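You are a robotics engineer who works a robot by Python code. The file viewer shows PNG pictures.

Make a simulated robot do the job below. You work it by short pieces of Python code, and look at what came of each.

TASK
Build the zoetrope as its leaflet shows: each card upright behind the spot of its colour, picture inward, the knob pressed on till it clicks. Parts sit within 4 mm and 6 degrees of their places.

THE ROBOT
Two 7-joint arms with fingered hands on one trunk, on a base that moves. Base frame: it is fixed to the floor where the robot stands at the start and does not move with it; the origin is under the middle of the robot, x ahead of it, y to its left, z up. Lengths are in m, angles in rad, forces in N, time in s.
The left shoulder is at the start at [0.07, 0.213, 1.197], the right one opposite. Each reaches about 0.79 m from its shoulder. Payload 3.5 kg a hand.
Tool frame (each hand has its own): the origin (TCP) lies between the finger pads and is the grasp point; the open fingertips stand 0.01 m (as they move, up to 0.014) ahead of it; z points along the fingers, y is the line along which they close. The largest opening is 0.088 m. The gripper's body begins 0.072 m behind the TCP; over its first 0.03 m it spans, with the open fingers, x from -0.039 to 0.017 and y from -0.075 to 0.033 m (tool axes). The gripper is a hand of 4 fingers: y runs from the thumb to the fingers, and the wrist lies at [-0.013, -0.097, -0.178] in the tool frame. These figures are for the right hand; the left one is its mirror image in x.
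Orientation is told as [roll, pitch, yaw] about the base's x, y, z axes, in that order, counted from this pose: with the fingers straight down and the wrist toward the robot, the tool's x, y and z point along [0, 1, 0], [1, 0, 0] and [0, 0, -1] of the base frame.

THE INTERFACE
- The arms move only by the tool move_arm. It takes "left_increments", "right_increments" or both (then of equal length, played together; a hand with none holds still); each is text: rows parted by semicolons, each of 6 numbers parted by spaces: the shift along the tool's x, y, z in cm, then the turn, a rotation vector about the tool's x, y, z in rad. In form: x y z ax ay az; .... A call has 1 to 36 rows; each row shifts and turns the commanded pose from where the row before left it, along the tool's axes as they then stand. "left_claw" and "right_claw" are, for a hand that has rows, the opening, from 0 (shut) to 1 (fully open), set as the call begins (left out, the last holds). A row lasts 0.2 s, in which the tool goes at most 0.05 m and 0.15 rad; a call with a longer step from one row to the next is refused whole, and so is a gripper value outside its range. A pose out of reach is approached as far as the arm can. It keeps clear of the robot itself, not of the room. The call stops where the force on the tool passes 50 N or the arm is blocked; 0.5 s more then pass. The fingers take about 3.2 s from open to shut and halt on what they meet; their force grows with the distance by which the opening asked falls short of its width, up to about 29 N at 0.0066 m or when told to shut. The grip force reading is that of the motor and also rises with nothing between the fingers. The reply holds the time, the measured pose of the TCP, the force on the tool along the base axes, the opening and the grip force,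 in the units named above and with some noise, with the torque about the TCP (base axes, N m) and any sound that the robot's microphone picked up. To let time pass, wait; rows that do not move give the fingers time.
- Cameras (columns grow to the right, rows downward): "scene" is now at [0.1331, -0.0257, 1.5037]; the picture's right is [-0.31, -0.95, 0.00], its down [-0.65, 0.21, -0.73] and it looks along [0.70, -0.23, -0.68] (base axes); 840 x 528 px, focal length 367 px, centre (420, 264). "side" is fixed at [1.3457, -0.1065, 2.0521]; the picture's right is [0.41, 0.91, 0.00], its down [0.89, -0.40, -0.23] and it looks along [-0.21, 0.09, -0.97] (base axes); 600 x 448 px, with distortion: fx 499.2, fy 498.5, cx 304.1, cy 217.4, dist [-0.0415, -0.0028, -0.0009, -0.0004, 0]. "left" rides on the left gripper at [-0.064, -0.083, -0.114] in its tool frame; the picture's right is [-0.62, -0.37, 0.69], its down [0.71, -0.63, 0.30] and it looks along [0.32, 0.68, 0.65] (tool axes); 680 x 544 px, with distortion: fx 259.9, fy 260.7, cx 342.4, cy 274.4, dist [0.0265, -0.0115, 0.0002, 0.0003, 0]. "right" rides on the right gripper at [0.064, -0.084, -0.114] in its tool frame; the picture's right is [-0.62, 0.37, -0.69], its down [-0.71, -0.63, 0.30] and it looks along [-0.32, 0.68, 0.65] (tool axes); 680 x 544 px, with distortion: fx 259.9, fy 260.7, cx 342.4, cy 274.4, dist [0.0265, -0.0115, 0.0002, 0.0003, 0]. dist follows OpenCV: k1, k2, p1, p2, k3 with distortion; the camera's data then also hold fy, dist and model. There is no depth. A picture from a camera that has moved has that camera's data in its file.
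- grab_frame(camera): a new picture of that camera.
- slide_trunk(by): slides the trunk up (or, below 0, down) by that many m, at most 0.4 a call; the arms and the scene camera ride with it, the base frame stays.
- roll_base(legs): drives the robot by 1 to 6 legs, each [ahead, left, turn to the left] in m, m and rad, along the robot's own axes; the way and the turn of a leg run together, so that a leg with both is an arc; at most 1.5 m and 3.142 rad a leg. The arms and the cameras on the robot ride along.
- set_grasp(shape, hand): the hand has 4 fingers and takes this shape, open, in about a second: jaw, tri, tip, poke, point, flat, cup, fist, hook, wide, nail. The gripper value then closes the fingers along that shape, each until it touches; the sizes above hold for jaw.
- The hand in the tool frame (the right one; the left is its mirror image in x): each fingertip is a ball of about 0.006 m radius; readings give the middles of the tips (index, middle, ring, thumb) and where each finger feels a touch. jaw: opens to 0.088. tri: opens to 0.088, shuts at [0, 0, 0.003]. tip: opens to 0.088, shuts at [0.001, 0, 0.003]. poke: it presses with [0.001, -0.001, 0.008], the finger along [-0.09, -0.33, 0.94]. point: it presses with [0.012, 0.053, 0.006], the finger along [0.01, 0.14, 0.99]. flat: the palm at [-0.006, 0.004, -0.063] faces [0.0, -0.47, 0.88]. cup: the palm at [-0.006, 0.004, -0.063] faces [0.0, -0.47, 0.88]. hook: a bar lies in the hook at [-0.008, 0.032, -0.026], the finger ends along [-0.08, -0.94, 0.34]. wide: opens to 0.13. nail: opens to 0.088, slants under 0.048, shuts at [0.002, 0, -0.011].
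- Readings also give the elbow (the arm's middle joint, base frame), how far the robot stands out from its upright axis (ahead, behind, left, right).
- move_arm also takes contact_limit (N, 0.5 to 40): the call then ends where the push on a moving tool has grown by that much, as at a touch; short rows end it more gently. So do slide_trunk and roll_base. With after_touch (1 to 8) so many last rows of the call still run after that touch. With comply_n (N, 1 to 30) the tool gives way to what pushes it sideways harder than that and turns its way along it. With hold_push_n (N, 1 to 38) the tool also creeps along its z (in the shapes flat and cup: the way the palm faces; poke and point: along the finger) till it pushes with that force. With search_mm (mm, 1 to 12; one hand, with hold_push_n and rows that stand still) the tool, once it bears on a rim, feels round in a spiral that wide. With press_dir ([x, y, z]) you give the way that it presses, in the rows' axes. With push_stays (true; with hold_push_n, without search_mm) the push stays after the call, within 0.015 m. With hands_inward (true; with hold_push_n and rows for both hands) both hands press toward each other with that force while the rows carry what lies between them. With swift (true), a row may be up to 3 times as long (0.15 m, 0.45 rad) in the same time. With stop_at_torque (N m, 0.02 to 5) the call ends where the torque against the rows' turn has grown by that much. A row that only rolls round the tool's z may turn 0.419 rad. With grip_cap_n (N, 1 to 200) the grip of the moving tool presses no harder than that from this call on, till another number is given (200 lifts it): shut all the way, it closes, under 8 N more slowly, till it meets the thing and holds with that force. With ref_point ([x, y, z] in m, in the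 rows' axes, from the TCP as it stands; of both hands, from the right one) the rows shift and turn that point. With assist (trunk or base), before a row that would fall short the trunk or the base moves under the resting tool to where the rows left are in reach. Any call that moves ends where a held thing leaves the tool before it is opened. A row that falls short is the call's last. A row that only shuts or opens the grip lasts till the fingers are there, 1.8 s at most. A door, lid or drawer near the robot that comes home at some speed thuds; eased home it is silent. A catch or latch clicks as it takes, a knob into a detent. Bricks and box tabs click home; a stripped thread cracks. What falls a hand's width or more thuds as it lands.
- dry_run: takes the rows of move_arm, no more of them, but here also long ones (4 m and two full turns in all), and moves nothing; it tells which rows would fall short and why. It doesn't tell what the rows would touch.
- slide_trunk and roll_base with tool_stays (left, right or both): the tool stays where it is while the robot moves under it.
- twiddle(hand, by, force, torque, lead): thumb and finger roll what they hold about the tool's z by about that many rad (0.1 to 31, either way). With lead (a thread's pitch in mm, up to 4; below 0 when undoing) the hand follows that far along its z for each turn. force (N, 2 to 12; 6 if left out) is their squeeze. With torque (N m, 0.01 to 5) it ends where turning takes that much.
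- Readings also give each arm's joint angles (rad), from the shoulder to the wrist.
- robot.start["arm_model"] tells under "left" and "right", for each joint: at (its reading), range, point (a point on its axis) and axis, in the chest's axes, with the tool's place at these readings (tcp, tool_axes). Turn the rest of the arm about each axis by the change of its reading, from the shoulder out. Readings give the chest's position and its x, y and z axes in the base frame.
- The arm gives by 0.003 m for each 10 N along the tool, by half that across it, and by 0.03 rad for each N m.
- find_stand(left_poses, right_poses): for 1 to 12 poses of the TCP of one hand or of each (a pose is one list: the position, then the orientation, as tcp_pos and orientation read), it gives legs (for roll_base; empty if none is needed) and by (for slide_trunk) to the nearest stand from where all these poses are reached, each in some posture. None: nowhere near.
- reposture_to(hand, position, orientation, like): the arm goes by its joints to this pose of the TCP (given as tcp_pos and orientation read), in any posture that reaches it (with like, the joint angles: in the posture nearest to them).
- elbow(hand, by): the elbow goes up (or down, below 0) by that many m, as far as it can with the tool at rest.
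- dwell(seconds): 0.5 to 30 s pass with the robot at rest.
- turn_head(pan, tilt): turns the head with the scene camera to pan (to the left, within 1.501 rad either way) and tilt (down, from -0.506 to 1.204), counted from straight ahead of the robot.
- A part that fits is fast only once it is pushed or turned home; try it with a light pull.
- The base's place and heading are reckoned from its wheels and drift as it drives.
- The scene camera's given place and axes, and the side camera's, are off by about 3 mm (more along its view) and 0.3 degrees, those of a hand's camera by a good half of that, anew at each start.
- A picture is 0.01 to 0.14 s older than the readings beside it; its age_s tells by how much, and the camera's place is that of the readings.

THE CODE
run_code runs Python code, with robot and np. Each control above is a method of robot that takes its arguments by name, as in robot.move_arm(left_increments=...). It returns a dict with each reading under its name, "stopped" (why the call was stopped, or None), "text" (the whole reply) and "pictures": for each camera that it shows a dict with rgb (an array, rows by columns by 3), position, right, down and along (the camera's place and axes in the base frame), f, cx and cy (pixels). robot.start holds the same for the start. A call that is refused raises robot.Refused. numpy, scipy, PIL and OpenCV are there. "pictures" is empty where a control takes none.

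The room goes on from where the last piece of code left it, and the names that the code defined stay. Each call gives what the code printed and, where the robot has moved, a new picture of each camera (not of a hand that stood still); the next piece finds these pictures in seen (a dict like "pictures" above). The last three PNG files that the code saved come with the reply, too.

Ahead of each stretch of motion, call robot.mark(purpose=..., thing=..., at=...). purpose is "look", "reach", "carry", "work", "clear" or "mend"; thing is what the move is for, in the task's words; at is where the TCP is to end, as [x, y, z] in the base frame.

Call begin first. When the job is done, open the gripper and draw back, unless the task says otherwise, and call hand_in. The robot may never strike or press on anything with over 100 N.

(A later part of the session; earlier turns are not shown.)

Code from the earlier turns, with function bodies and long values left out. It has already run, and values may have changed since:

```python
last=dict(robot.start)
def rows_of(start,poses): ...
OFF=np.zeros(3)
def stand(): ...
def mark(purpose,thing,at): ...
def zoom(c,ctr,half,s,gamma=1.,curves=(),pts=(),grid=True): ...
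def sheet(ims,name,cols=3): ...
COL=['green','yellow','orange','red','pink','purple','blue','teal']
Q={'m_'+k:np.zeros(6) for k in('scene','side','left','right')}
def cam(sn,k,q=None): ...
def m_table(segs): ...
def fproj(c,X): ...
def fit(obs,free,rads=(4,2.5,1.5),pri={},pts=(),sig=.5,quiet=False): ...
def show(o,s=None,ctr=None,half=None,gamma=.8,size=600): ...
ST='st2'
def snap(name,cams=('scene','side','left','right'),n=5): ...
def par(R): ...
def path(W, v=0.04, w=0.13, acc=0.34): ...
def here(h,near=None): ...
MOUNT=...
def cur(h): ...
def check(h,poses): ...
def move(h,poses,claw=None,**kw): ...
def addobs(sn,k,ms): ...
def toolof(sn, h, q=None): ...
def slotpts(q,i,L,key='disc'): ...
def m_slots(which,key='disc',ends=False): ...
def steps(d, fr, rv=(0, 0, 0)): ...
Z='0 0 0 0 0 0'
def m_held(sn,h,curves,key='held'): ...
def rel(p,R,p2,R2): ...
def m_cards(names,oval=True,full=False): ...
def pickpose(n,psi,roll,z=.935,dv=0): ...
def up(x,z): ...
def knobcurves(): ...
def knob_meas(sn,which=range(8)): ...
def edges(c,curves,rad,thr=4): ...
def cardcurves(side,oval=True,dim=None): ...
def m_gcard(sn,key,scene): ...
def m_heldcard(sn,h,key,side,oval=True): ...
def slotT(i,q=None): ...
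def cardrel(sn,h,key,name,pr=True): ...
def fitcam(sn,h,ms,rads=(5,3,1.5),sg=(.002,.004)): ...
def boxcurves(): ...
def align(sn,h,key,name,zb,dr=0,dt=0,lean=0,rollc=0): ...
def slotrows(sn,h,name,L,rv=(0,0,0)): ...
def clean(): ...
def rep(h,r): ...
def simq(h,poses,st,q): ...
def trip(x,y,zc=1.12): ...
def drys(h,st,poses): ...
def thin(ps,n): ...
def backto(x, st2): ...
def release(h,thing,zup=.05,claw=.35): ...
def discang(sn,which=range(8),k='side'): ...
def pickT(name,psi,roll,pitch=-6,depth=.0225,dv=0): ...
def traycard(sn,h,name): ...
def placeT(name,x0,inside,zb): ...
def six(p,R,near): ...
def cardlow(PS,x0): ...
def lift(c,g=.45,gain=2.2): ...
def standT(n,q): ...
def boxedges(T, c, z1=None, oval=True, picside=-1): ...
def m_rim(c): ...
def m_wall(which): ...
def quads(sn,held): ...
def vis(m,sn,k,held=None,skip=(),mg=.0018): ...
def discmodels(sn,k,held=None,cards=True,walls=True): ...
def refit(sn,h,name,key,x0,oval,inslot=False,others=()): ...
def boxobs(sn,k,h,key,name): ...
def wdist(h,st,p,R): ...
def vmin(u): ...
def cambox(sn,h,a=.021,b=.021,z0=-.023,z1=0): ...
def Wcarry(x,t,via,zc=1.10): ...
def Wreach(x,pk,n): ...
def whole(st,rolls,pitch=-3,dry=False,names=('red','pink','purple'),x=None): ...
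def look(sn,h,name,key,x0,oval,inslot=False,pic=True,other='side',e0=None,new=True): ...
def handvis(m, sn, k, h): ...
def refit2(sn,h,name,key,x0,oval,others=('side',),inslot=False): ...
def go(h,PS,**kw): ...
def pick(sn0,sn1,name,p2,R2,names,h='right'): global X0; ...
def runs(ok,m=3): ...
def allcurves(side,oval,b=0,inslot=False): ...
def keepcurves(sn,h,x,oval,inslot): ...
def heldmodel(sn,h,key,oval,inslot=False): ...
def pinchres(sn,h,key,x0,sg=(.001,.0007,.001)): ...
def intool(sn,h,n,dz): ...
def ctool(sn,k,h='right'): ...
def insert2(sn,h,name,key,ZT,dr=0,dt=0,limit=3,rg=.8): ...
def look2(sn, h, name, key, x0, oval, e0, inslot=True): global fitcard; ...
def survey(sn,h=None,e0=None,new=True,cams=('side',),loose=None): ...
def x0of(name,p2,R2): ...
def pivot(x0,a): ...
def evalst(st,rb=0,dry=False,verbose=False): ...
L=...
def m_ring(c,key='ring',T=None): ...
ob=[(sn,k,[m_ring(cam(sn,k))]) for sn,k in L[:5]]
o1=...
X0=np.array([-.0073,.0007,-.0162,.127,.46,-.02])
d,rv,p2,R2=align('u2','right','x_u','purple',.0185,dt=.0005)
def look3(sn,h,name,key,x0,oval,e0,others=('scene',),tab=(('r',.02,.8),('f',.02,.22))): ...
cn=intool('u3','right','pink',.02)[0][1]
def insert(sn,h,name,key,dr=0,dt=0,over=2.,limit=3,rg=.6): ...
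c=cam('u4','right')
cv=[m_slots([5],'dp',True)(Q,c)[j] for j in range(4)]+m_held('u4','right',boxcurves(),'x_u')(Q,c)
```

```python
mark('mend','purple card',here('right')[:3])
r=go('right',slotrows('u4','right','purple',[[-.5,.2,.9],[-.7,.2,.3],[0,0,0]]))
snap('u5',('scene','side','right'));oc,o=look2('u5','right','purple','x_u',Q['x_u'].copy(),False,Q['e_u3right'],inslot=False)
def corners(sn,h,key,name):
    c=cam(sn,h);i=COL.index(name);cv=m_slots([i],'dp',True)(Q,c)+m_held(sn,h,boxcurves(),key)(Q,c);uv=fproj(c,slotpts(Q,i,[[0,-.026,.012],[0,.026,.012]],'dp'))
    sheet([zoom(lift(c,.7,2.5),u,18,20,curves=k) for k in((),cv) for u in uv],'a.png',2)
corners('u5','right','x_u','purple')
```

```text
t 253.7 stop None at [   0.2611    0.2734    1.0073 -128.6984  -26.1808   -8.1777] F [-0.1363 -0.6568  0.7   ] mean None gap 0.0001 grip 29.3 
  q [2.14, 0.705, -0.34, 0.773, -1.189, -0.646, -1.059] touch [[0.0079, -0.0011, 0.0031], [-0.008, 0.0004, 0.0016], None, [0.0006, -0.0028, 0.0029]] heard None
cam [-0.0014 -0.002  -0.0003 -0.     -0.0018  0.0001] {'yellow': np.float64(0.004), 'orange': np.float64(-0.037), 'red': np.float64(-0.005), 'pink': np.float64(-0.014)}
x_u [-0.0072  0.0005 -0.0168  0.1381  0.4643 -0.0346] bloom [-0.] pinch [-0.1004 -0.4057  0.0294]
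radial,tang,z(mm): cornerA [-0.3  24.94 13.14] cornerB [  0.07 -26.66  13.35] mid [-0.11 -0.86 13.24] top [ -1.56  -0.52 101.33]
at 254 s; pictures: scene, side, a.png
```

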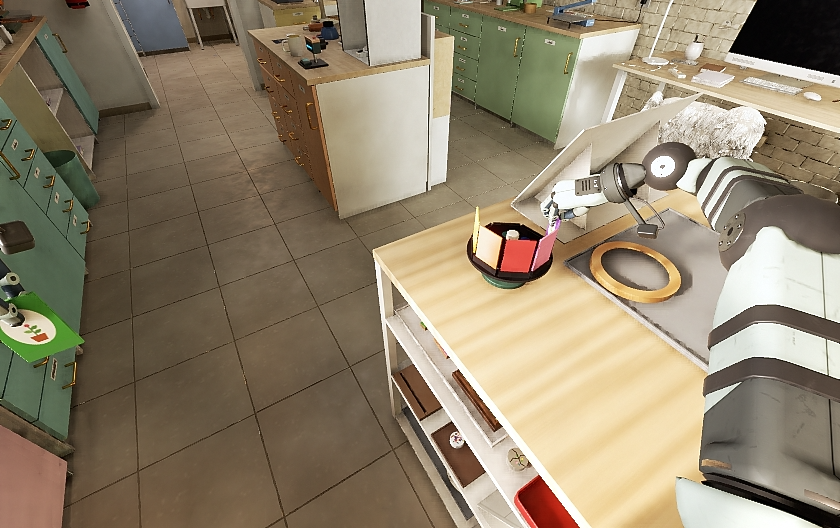

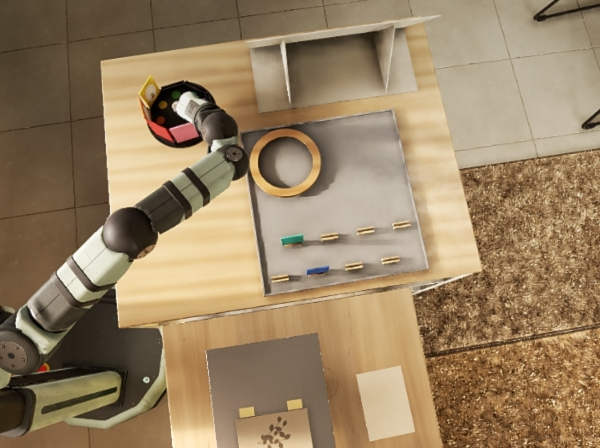

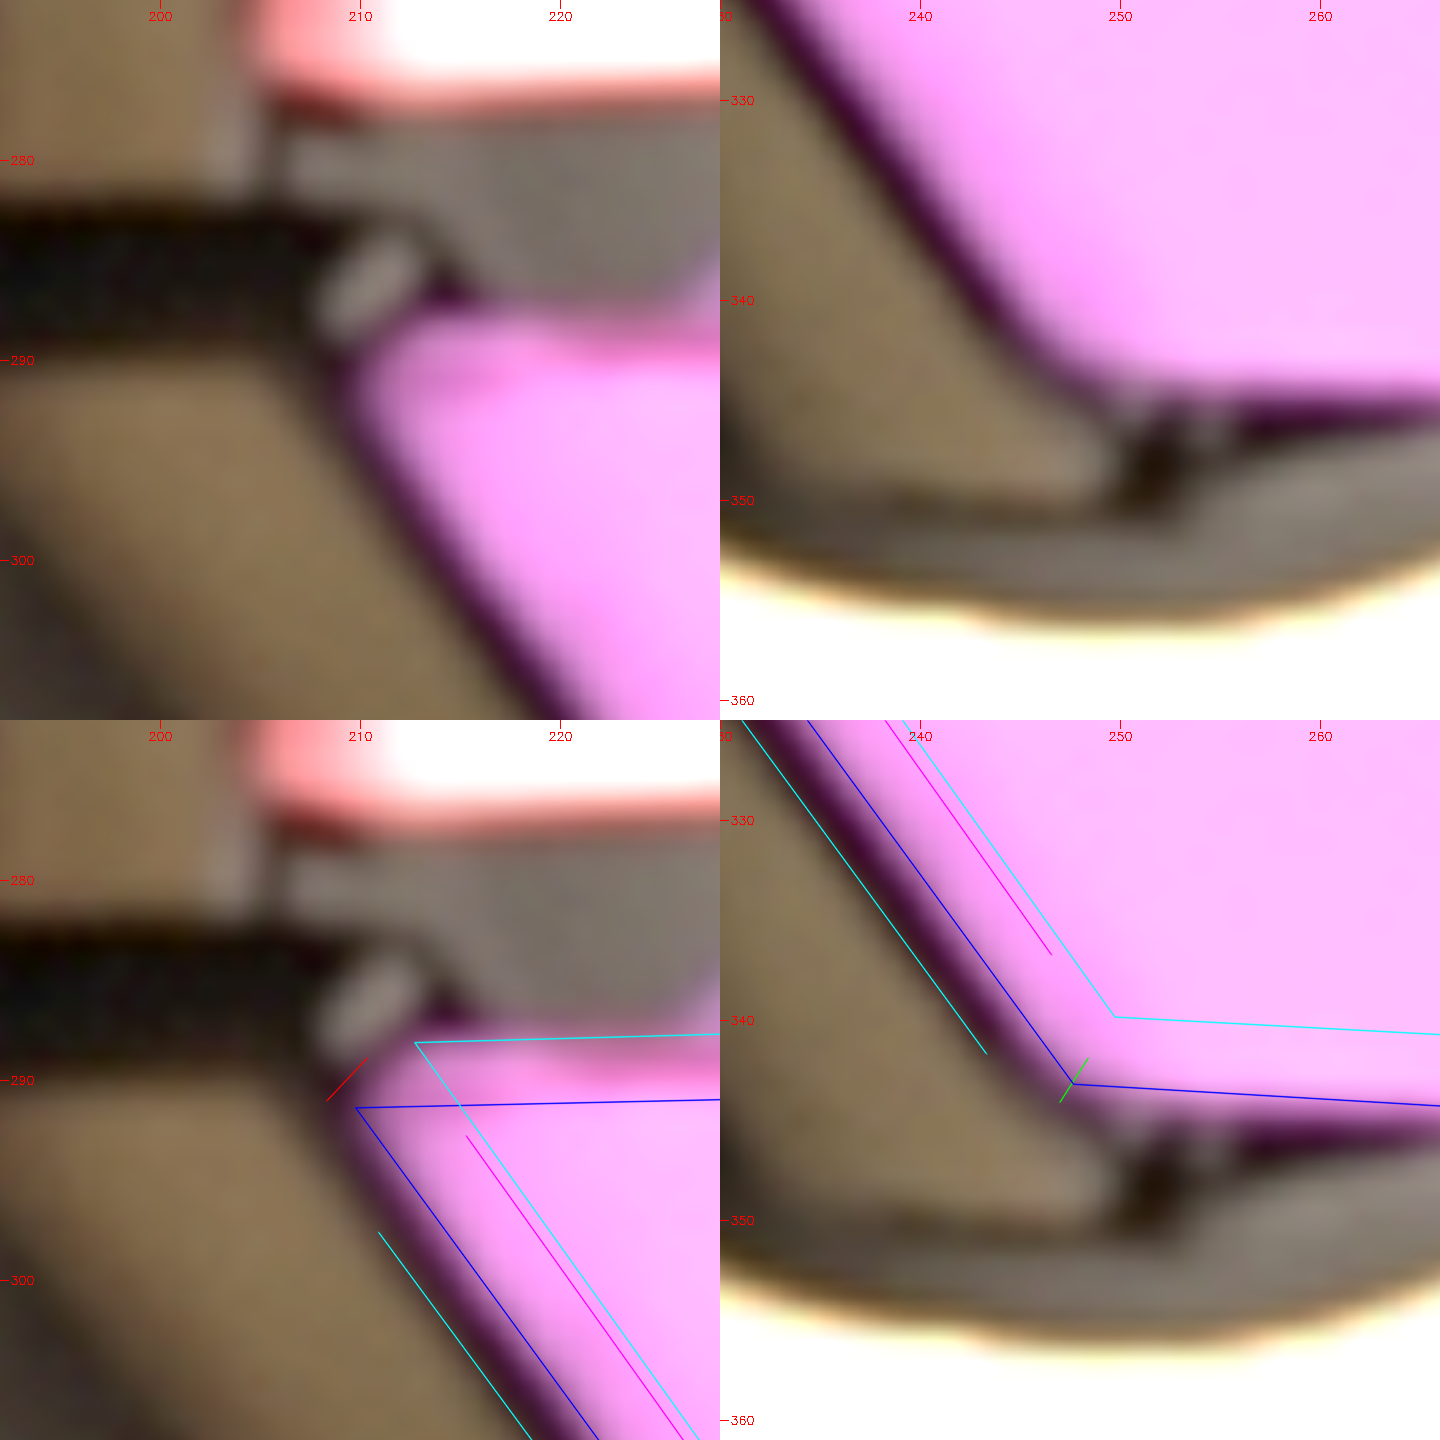

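```python
mark('carry','purple card',here('right')[:3]-[0,0,.0145])
r=insert('u5','right','purple','x_u',dr=-.55,dt=-.6,rg=0)
snap('u6',('scene','side','right'));oc,o=look2('u6','right','purple','x_u',Q['x_u'].copy(),False,Q['e_u5right'])
```

```text
t 257.1 stop stopped in row 13 (right hand): the force on the tool changed by as much as was asked; the commanded pose now lies on the row's line, as far along as the tool got at [   0.2611    0.274     0.9917 -128.6984  -26.1808   -8.1777] F [-0.6056 -0.0571  1.1   ] mean [-0.6959  0.3225  2.39  ] gap 0.0001 grip 29.7 
  q [2.11, 0.703, -0.346, 0.785, -1.183, -0.613, -1.086] touch [[0.0079, -0.0015, 0.0031], [-0.0081, 0.0007, 0.0016], None, [0.0006, -0.0044, 0.002]] heard None
cam [-0.0012 -0.0027  0.0005  0.0118 -0.008  -0.0044] {'yellow': np.float64(-0.011), 'orange': np.float64(-0.031), 'red': np.float64(-0.005), 'pink': np.float64(-0.003)}
x_u [-0.007   0.0004 -0.0171  0.1422  0.4551 -0.0373] bloom [-0.] pinch [-0.0758 -0.1493  0.2034]
radial,tang,z(mm): cornerA [-1.35 25.94 -1.15] cornerB [ -1.07 -25.66  -1.48] mid [-1.21  0.14 -1.32] top [-4.04 -0.44 86.74]
at 257 s; pictures: scene, right, side, a.png
```

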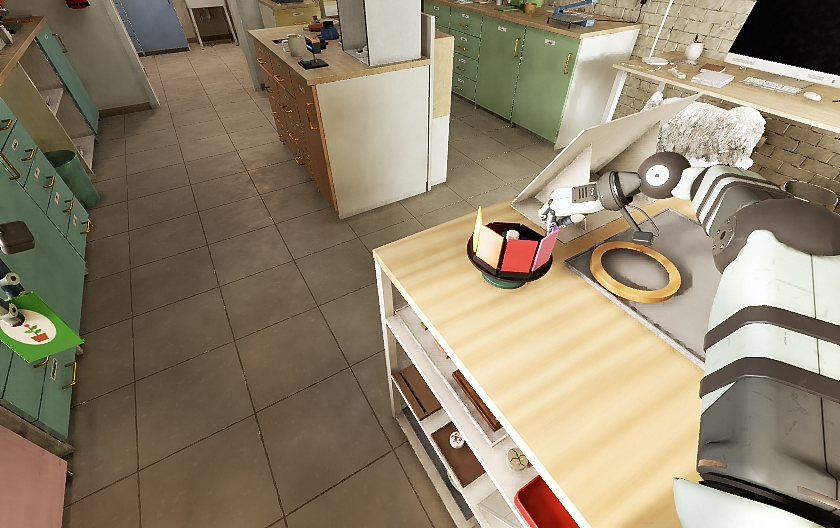

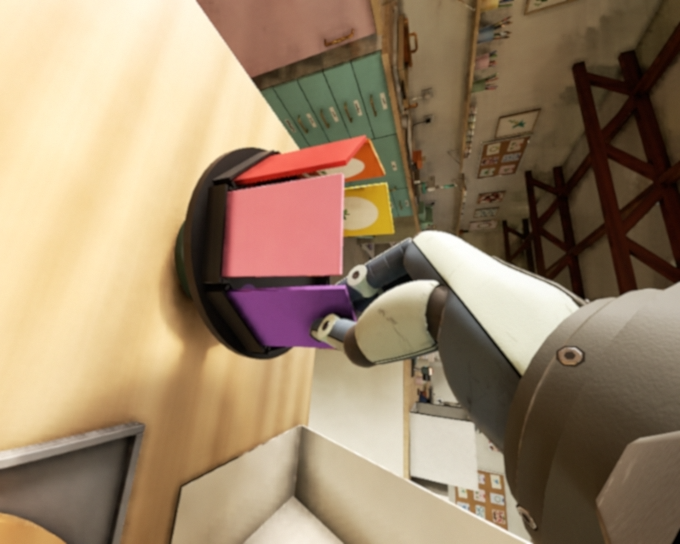

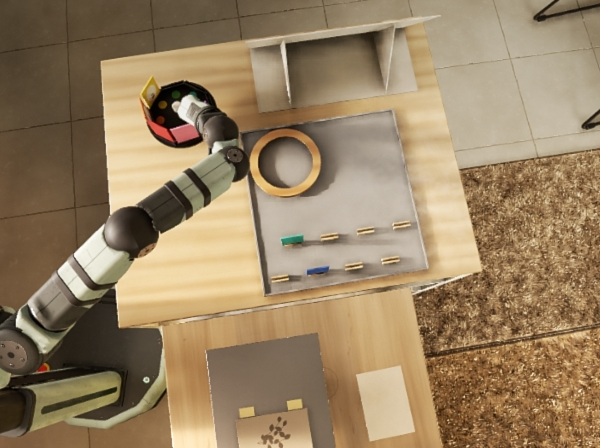

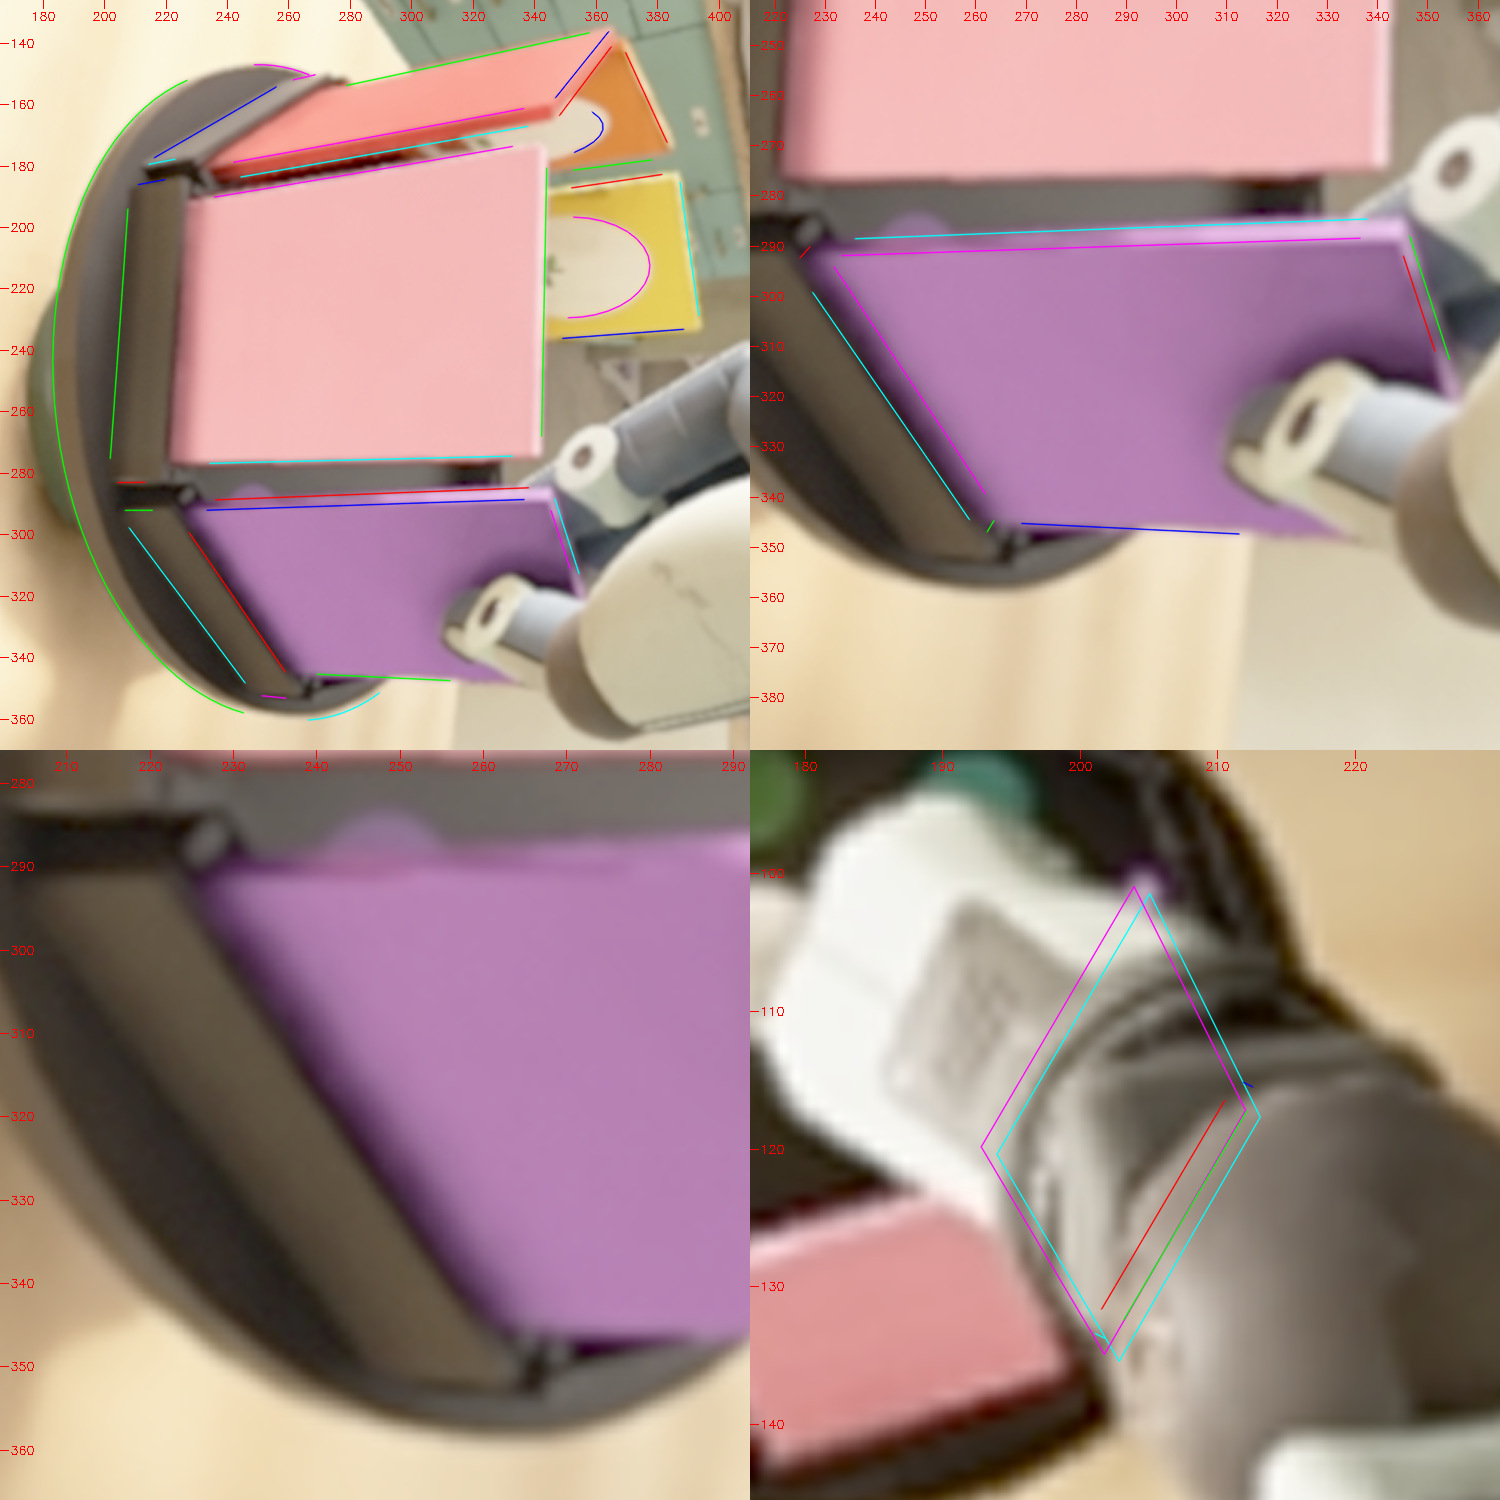

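```python
release('right','purple card',zup=.05)
PLACED=['yellow','orange','red','pink','purple'];Q['s_purple']=np.array([-.0005,0,-.0013,-.02,0,0])
ob=survey('u7','right',Q['e_u5right'],cams=('scene',))
p2,R2=pickT('blue',0,0,-6,depth=.021,dv=0);pk=six(p2,R2,0);hv=up(pk,.985);x=here('right',230)
P1=path([x,up(x,1.09),[.50,.33,1.12,110,-8,-6],hv+[0,-.02,.10,8,0,0],hv],v=.045,w=.145);check('right',P1)
for p,R in P1: print(np.round(p,3),np.round(par(R)),np.round(p+R@MOUNT['right'][0],3))
```

```text
t 260.2 stop None at [   0.2618    0.2719    1.0429 -128.6984  -26.1808   -8.1777] F [-0.8245 -0.0117 -0.3   ] mean None gap 0.0314 grip 0.0 
  q [2.19, 0.714, -0.295, 0.726, -1.192, -0.742, -0.997] touch None heard None
e_u7scene [-0.0004 -0.0001 -0.0006 -0.0003 -0.0001 -0.0009]
e_u7right [ 0.0004 -0.0028 -0.0007  0.0006 -0.0015 -0.006 ]
s_yellow [-0.0002 -0.0005 -0.0013 -0.0018  0.0003 -0.0011]
s_orange [-0.0002 -0.0003 -0.0012 -0.0107  0.0005  0.0015]
s_red [-0.0007  0.0004 -0.0013 -0.0042 -0.0002 -0.0013]
s_pink [-0.0001 -0.0002 -0.001  -0.0127  0.     -0.0007]
s_purple [-0.0005  0.0001 -0.0018 -0.0152 -0.0094 -0.0001]
rows 31 err 0.0002 margin 0.23 wd 0.578 leaflet [0.466 0.298 0.237 0.163 0.164] q [ 1.9   0.76 -0.97  0.57  0.35 -1.53  1.47] elbow [0.59  0.182 1.17 ]
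every row is in reach
[0.265 0.273 1.057] [-130.  -26.   -8.] [0.406 0.282 1.12 ]
[0.276 0.275 1.071] [-136.  -25.   -8.] [0.416 0.272 1.136]
[0.291 0.279 1.082] [-144.  -24.   -8.] [0.429 0.257 1.149]
[0.307 0.283 1.089] [-152.  -23.   -8.] [0.44  0.243 1.158]
[0.323 0.287 1.094] [-160.  -22.   -8.] [0.448 0.229 1.166]
[0.338 0.291 1.098] [-168.  -20.   -7.] [0.454 0.218 1.172]
[0.354 0.294 1.101] [-176.  -19.   -7.] [0.458 0.208 1.177]
[0.37  0.298 1.104] [176. -18.  -7.] [0.46  0.2   1.182]
[0.386 0.302 1.106] [168. -17.  -7.] [0.461 0.193 1.186]
[0.401 0.306 1.107] [160. -16.  -7.] [0.461 0.19  1.19 ]
[0.417 0.311 1.109] [152. -14.  -7.] [0.461 0.188 1.193]
[0.432 0.316 1.11 ] [144. -13.  -7.] [0.459 0.19  1.197]
[0.447 0.321 1.111] [136. -12.  -7.] [0.457 0.194 1.199]
[0.461 0.327 1.112] [128. -11.  -6.] [0.455 0.201 1.202]
[0.476 0.333 1.112] [120. -10.  -6.] [0.453 0.21  1.203]
[0.49  0.34  1.112] [112.  -9.  -6.] [0.452 0.222 1.205]
[0.504 0.347 1.111] [104.  -8.  -6.] [0.451 0.236 1.206]
[0.518 0.355 1.111] [96. -7. -6.] [0.451 0.253 1.206]
[0.531 0.363 1.11 ] [88. -7. -6.] [0.452 0.271 1.207]
[0.545 0.372 1.108] [80. -6. -6.] [0.455 0.292 1.206]
[0.558 0.382 1.106] [72. -5. -6.] [0.459 0.315 1.205]
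[0.57  0.392 1.104] [64. -4. -6.] [0.464 0.339 1.204]
[0.582 0.402 1.101] [56. -4. -6.] [0.471 0.364 1.202]
[0.594 0.413 1.097] [48. -3. -6.] [0.479 0.39  1.198]
[0.606 0.424 1.091] [39. -2. -6.] [0.49  0.417 1.193]
[0.618 0.435 1.083] [31. -2. -6.] [0.502 0.444 1.186]
[0.629 0.447 1.071] [23. -1. -6.] [0.516 0.47  1.175]
[0.64  0.459 1.054] [15. -1. -6.] [0.531 0.497 1.159]
[0.649 0.472 1.027] [ 7. -0. -6.] [0.547 0.524 1.132]
[0.653 0.481 1.   ] [ 2. -0. -6.] [0.555 0.541 1.105]
[0.653 0.484 0.985] [ 1.  0. -6.] [0.557 0.546 1.09 ]
at 260 s; pictures: scene, right, side, a.png
```

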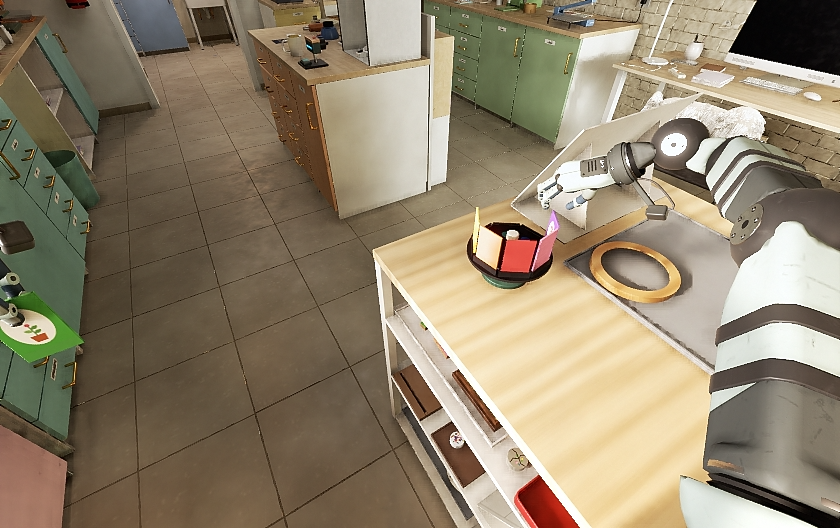

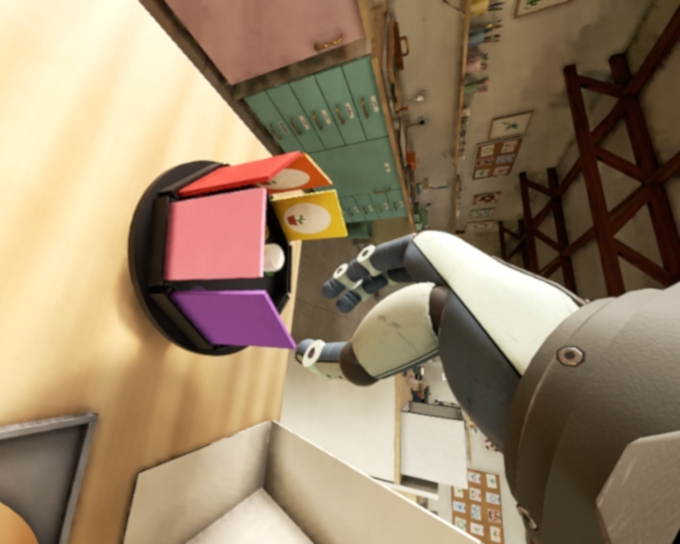

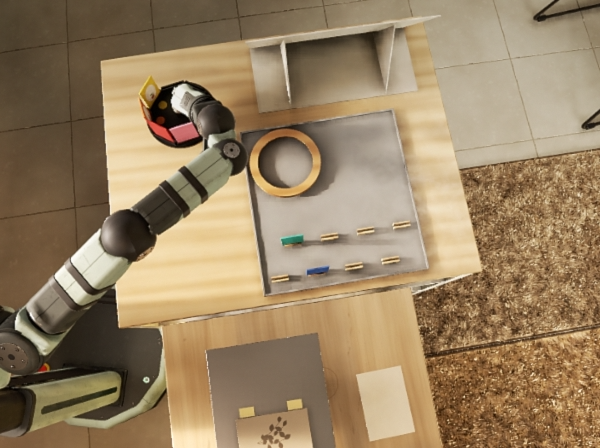

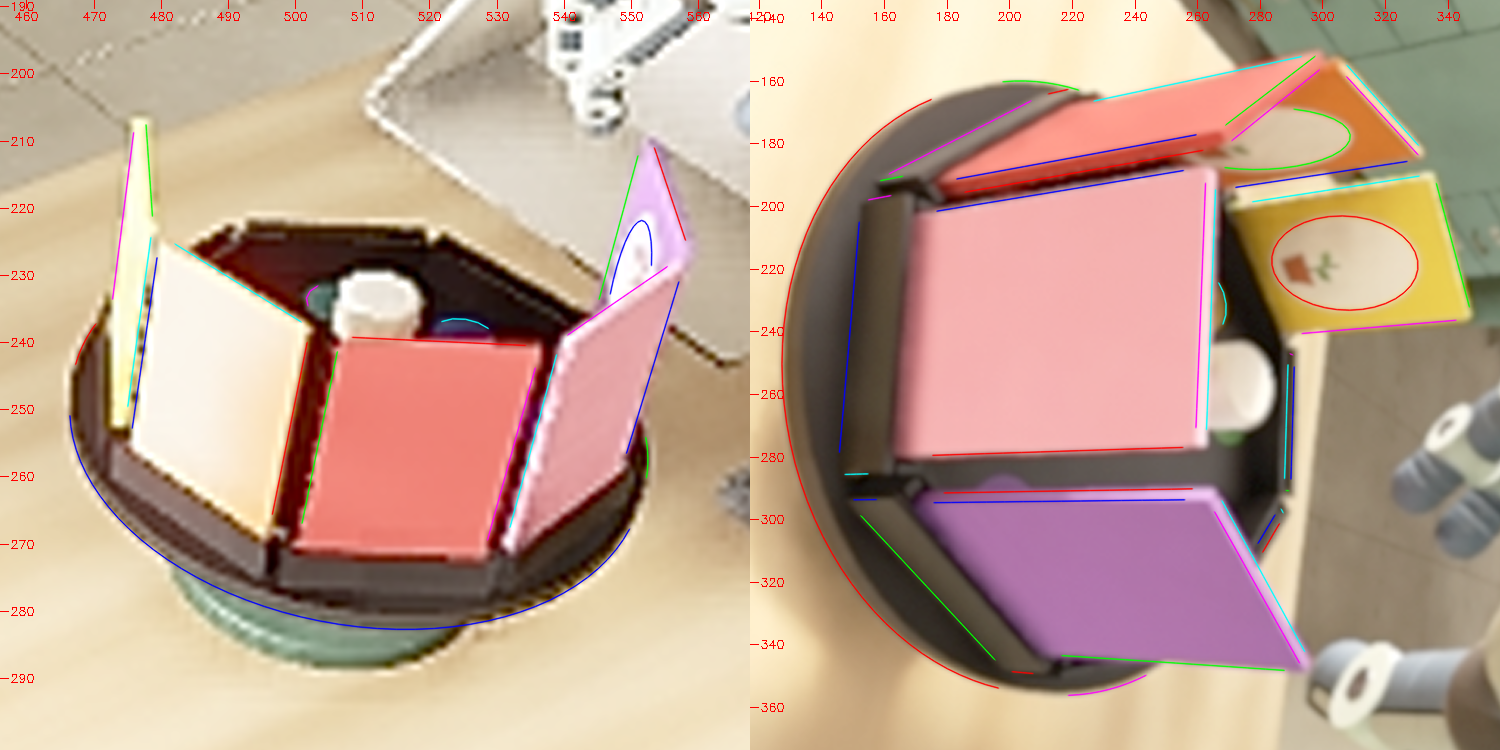

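```python
mark('reach','blue card',p2);r=go('right',P1)
snap('b0',('scene','side','right'))
o2=fitcam('b0','right',[vis(m_cards(['teal','blue'],oval=True,full=True),'b0','right')],rads=(4,3,1.5),sg=(.002,.003))
print(toolof('b0','right')[0]);SIDEOK=True;ob=survey('b0',new=False,cams=('side','scene'));sheet([show(o,size=600) for o in[o2]+ob],'a.png')
```

```text
t 266.9 stop None at [ 0.6506  0.4844  0.9848  0.8202  0.114  -5.9015] F [-0.6941  1.0575 -0.1   ] mean None gap 0.0314 grip 0.1 
  q [1.899, 0.761, -0.962, 0.564, 0.396, -1.538, 1.429] touch None heard None
b0/right:106,0.19
e_b0right [-0.0006  0.0006 -0.0014  0.0005 -0.     -0.0013] +- [0.0003 0.0005 0.0003 0.0023 0.0013 0.0013]
[0.6511 0.4853 0.9835]
disc [ 0.2218  0.2135  0.9227 -2.9669] -2.9739153428874223
e_b0scene [ 0.0003  0.0014 -0.0005 -0.0015  0.0005  0.0006]
s_yellow [-0.0003 -0.0007 -0.0014 -0.0071  0.0008 -0.0039]
s_orange [ 0.0001 -0.0004 -0.0014 -0.024   0.0007  0.0053]
s_red [ 0.0002 -0.     -0.0012 -0.0135  0.0001  0.0114]
s_pink [-0.0001 -0.0002 -0.0013 -0.0164  0.      0.0049]
s_purple [ 0.0001  0.0002 -0.0011 -0.0271 -0.0048  0.0082]
at 267 s; pictures: scene, right, side, a.png
```

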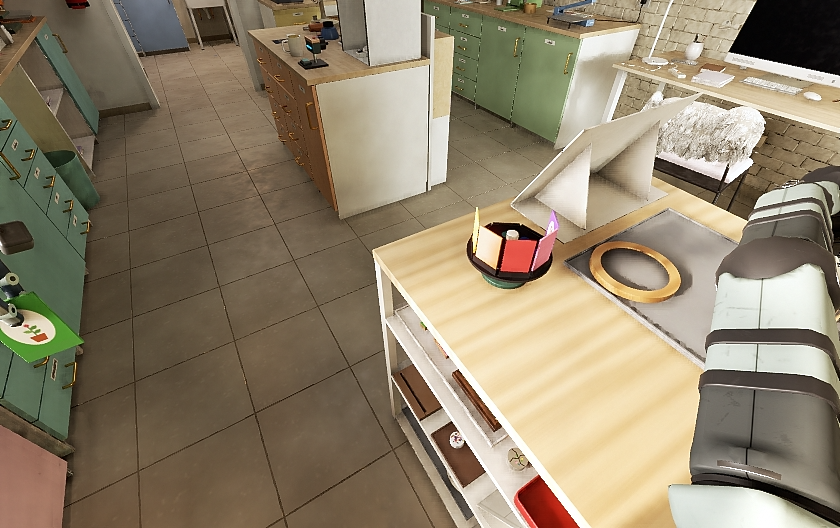

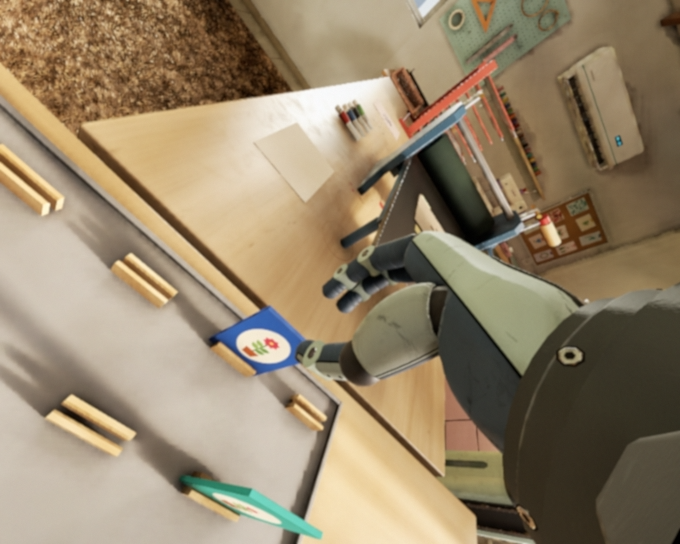

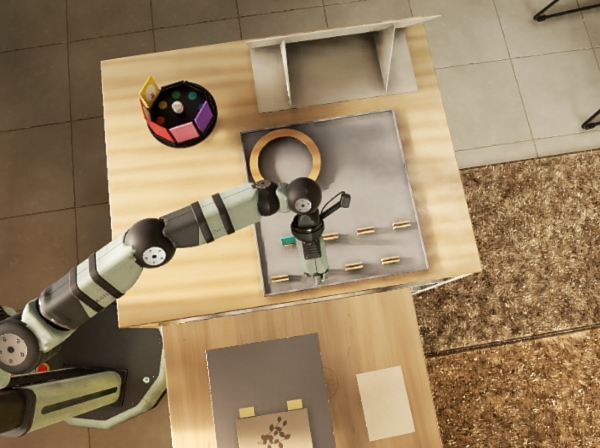

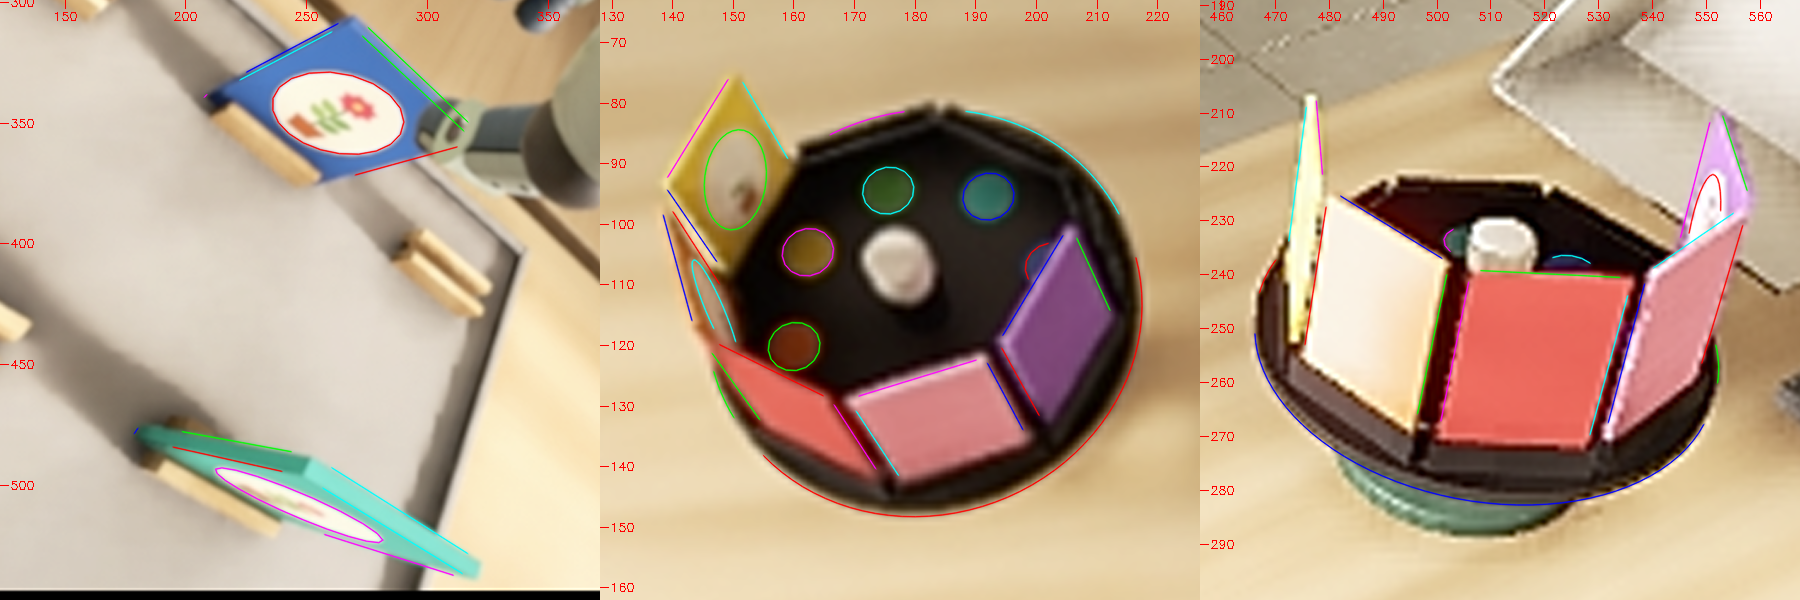

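```python
p2,R2=pickT('blue',0,0,-6,depth=.021,dv=0);p2=p2-R2[:,1]*.001
pick('b0','b1','blue',p2,R2,['teal','blue'])
x=here('right',0);XP=pivot(X0,.03);tgt=six(*placeT('blue',XP,True,.028),100);t2=tgt.copy();t2[:3]+=slotT(6)[1]@[0,.003,0];print(tgt)
W=[up(x,x[2]+.02),x+[0,-.002,.055,0,0,0],x+[-.005,-.02,.145,4,0,0],[.42,.30,1.125,60,0,-6],up(t2,1.135)+np.r_[slotT(6)[1]@[0,.002,0],0,0,0],up(t2,1.07),t2]
PS=[(cur('right')[0]+[0,0,dz],cur('right')[1]) for dz in(.006,.02)]+path(W,v=.045,w=.14,acc=.26)
check('right',PS);cardlow(PS,XP)
```

```text
t 268.3 stop None at [ 0.6525  0.4842  0.9331  1.3813  0.     -5.8442] F [ 0.0827 -0.7023 -0.1   ] mean None gap 0.0314 grip 0.1 
  q [1.805, 0.782, -0.833, 0.585, 0.405, -1.445, 1.48] touch None heard None
b1/right:33,0.24
e_b1right [ 0.0008 -0.0011 -0.0019 -0.0002  0.0004  0.0017] +- [0.0003 0.0004 0.0003 0.0022 0.0024 0.0023]
left [-1.  -3.  -1.5] [-0.0003 -0.0009  0.0071] X0 [-0.001  -0.0018 -0.0204  0.1045 -0.0006  0.0072]
NOT PINCHED
[  0.207    0.2908   1.0187 100.424    0.0103  -7.7042]
rows 22 err 0.0002 margin 0.28 wd 0.553 leaflet [0.463 0.304 0.238 0.114 0.114] q [ 2.06 -0.03 -0.59  0.91  0.15 -0.75  0.88] elbow [ 0.465 -0.005  1.238]
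every row is in reach
[0.653 0.484 0.939] [ 1.  0. -6.] [0.647 0.457 0.871] [0.646 0.509 0.871]
[0.653 0.484 0.953] [ 1.  0. -6.] [0.647 0.457 0.885] [0.646 0.509 0.885]
[0.652 0.483 0.964] [ 1.  0. -6.] [0.647 0.456 0.896] [0.646 0.508 0.896]
[0.652 0.481 0.986] [ 2.  0. -6.] [0.647 0.454 0.918] [0.645 0.506 0.918]
[0.651 0.476 1.019] [ 3.  0. -6.] [0.646 0.449 0.951] [0.644 0.5   0.951]
[0.64  0.462 1.057] [ 7.  0. -6.] [0.637 0.435 0.989] [0.631 0.486 0.989]
[0.611 0.439 1.077] [14.  0. -6.] [0.611 0.412 1.01 ] [0.599 0.462 1.01 ]
[0.58  0.416 1.09 ] [21.  0. -6.] [0.584 0.389 1.022] [0.566 0.437 1.022]
[0.549 0.393 1.098] [29.  0. -6.] [0.556 0.366 1.03 ] [0.532 0.412 1.03 ]
[0.517 0.37  1.105] [37.  0. -6.] [0.528 0.345 1.037] [0.497 0.387 1.037]
[0.484 0.35  1.111] [44.  0. -6.] [0.498 0.326 1.043] [0.463 0.363 1.043]
[0.45  0.332 1.116] [52.  0. -6.] [0.468 0.311 1.049] [0.427 0.343 1.049]
[0.415 0.317 1.121] [60.  0. -6.] [0.435 0.298 1.053] [0.391 0.325 1.053]
[0.378 0.305 1.125] [67.  0. -6.] [0.401 0.29  1.057] [0.353 0.31  1.057]
[0.34  0.298 1.128] [75.  0. -7.] [0.364 0.285 1.06 ] [0.314 0.299 1.06 ]
[0.299 0.294 1.13 ] [82.  0. -7.] [0.325 0.286 1.062] [0.274 0.293 1.062]
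[0.258 0.293 1.13 ] [90.  0. -7.] [0.285 0.288 1.062] [0.233 0.288 1.062]
[0.218 0.291 1.122] [98.  0. -8.] [0.245 0.29  1.054] [0.194 0.284 1.054]
[0.203 0.29  1.085] [100.   0.  -8.] [0.231 0.291 1.017] [0.18  0.282 1.017]
[0.204 0.29  1.052] [100.   0.  -8.] [0.231 0.291 0.984] [0.18  0.282 0.984]
[0.204 0.29  1.03 ] [100.   0.  -8.] [0.231 0.291 0.962] [0.18  0.282 0.962]
[0.204 0.29  1.019] [100.   0.  -8.] [0.231 0.291 0.951] [0.18  0.282 0.951]
at 268 s; pictures: scene, right, side, a.png
```

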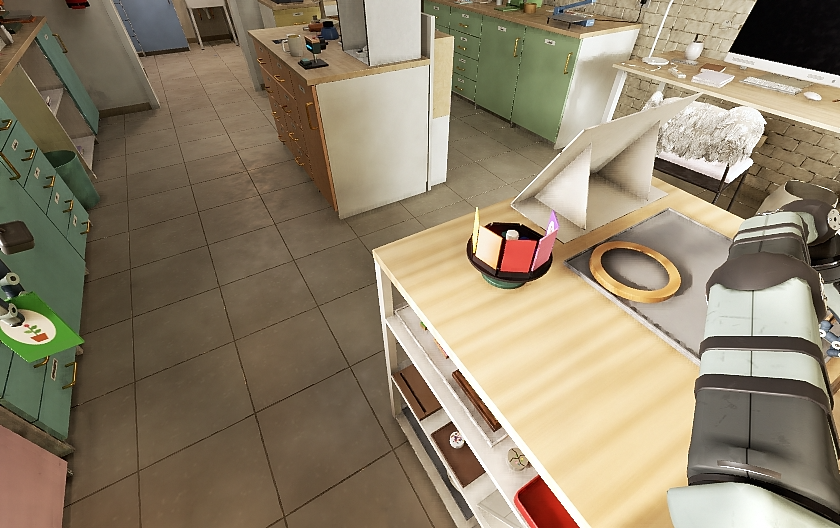

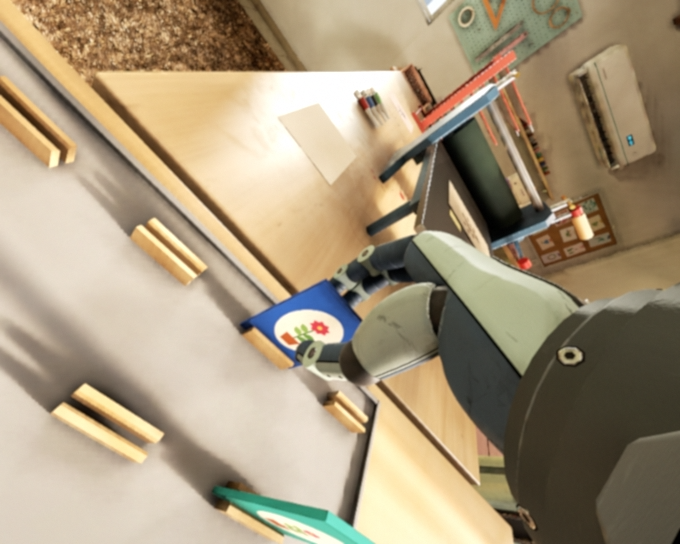

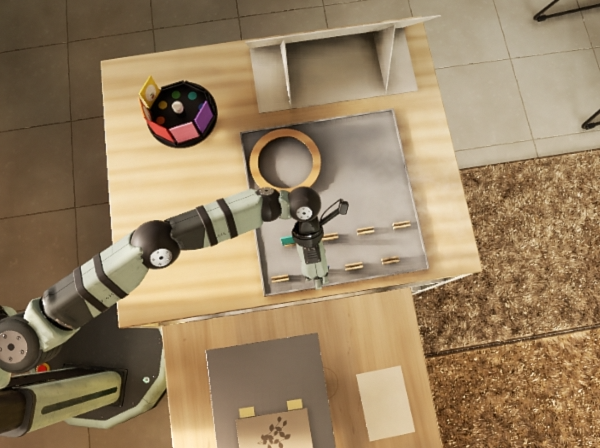

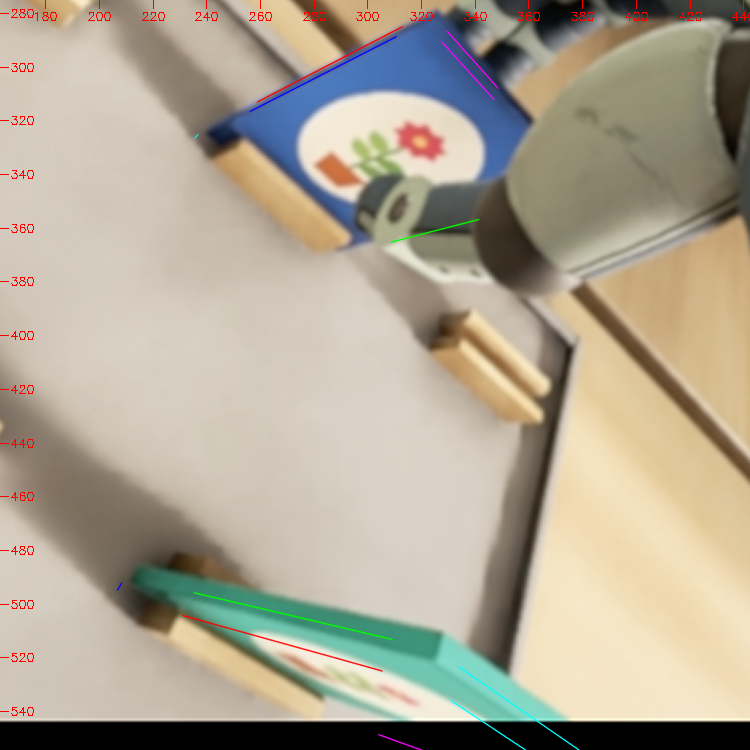

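```python
Q['e_b1right']=np.array([-.0015,0,-.001,0,0,0])
o2=fitcam('b1','right',[vis(m_cards(['teal','blue'],oval=True,full=True),'b1','right')],rads=(3,2,1.5),sg=(.002,.003))
e=rel(*toolof('b1','right'),p2,R2);X0=traycard('b1','right','blue');print('left',np.round(e[0]*1e3,1),e[1],'X0',X0)
sheet([show(o2,size=750)],'a.png')
if abs(e[0][1])<.0025: r=move('right',Z,claw=0);print(r['right_fingertips'])
```

```text
b1/right:70,0.14
e_b1right [-0.0012 -0.0001 -0.002  -0.0001  0.0027  0.0015] +- [0.0002 0.0003 0.0002 0.002  0.0013 0.0016]
left [-2.1 -0.8 -1.7] [-0.0026 -0.001   0.0069] X0 [-0.0021  0.0004 -0.0205  0.1021 -0.0007  0.0069]
t 270.6 stop None at [ 0.6526  0.4843  0.9332  1.3813  0.     -5.8442] F [ 1.1716 -0.5171 -0.2   ] mean [0.2101 0.066  0.13  ] gap 0.0 grip 28.9 
  q [1.805, 0.782, -0.833, 0.586, 0.405, -1.447, 1.48] touch [[0.0078, -0.0004, 0.0028], [-0.0079, -0.0001, 0.0018], None, [0.0003, -0.0035, 0.0025]] heard None
[[0.0078, 0.0021, 0.0043], [-0.0082, 0.0026, 0.002], [-0.0213, -0.0056, -0.0509], [-0.0005, -0.0066, 0.0003]]
at 271 s; pictures: scene, right, side, a.png
```

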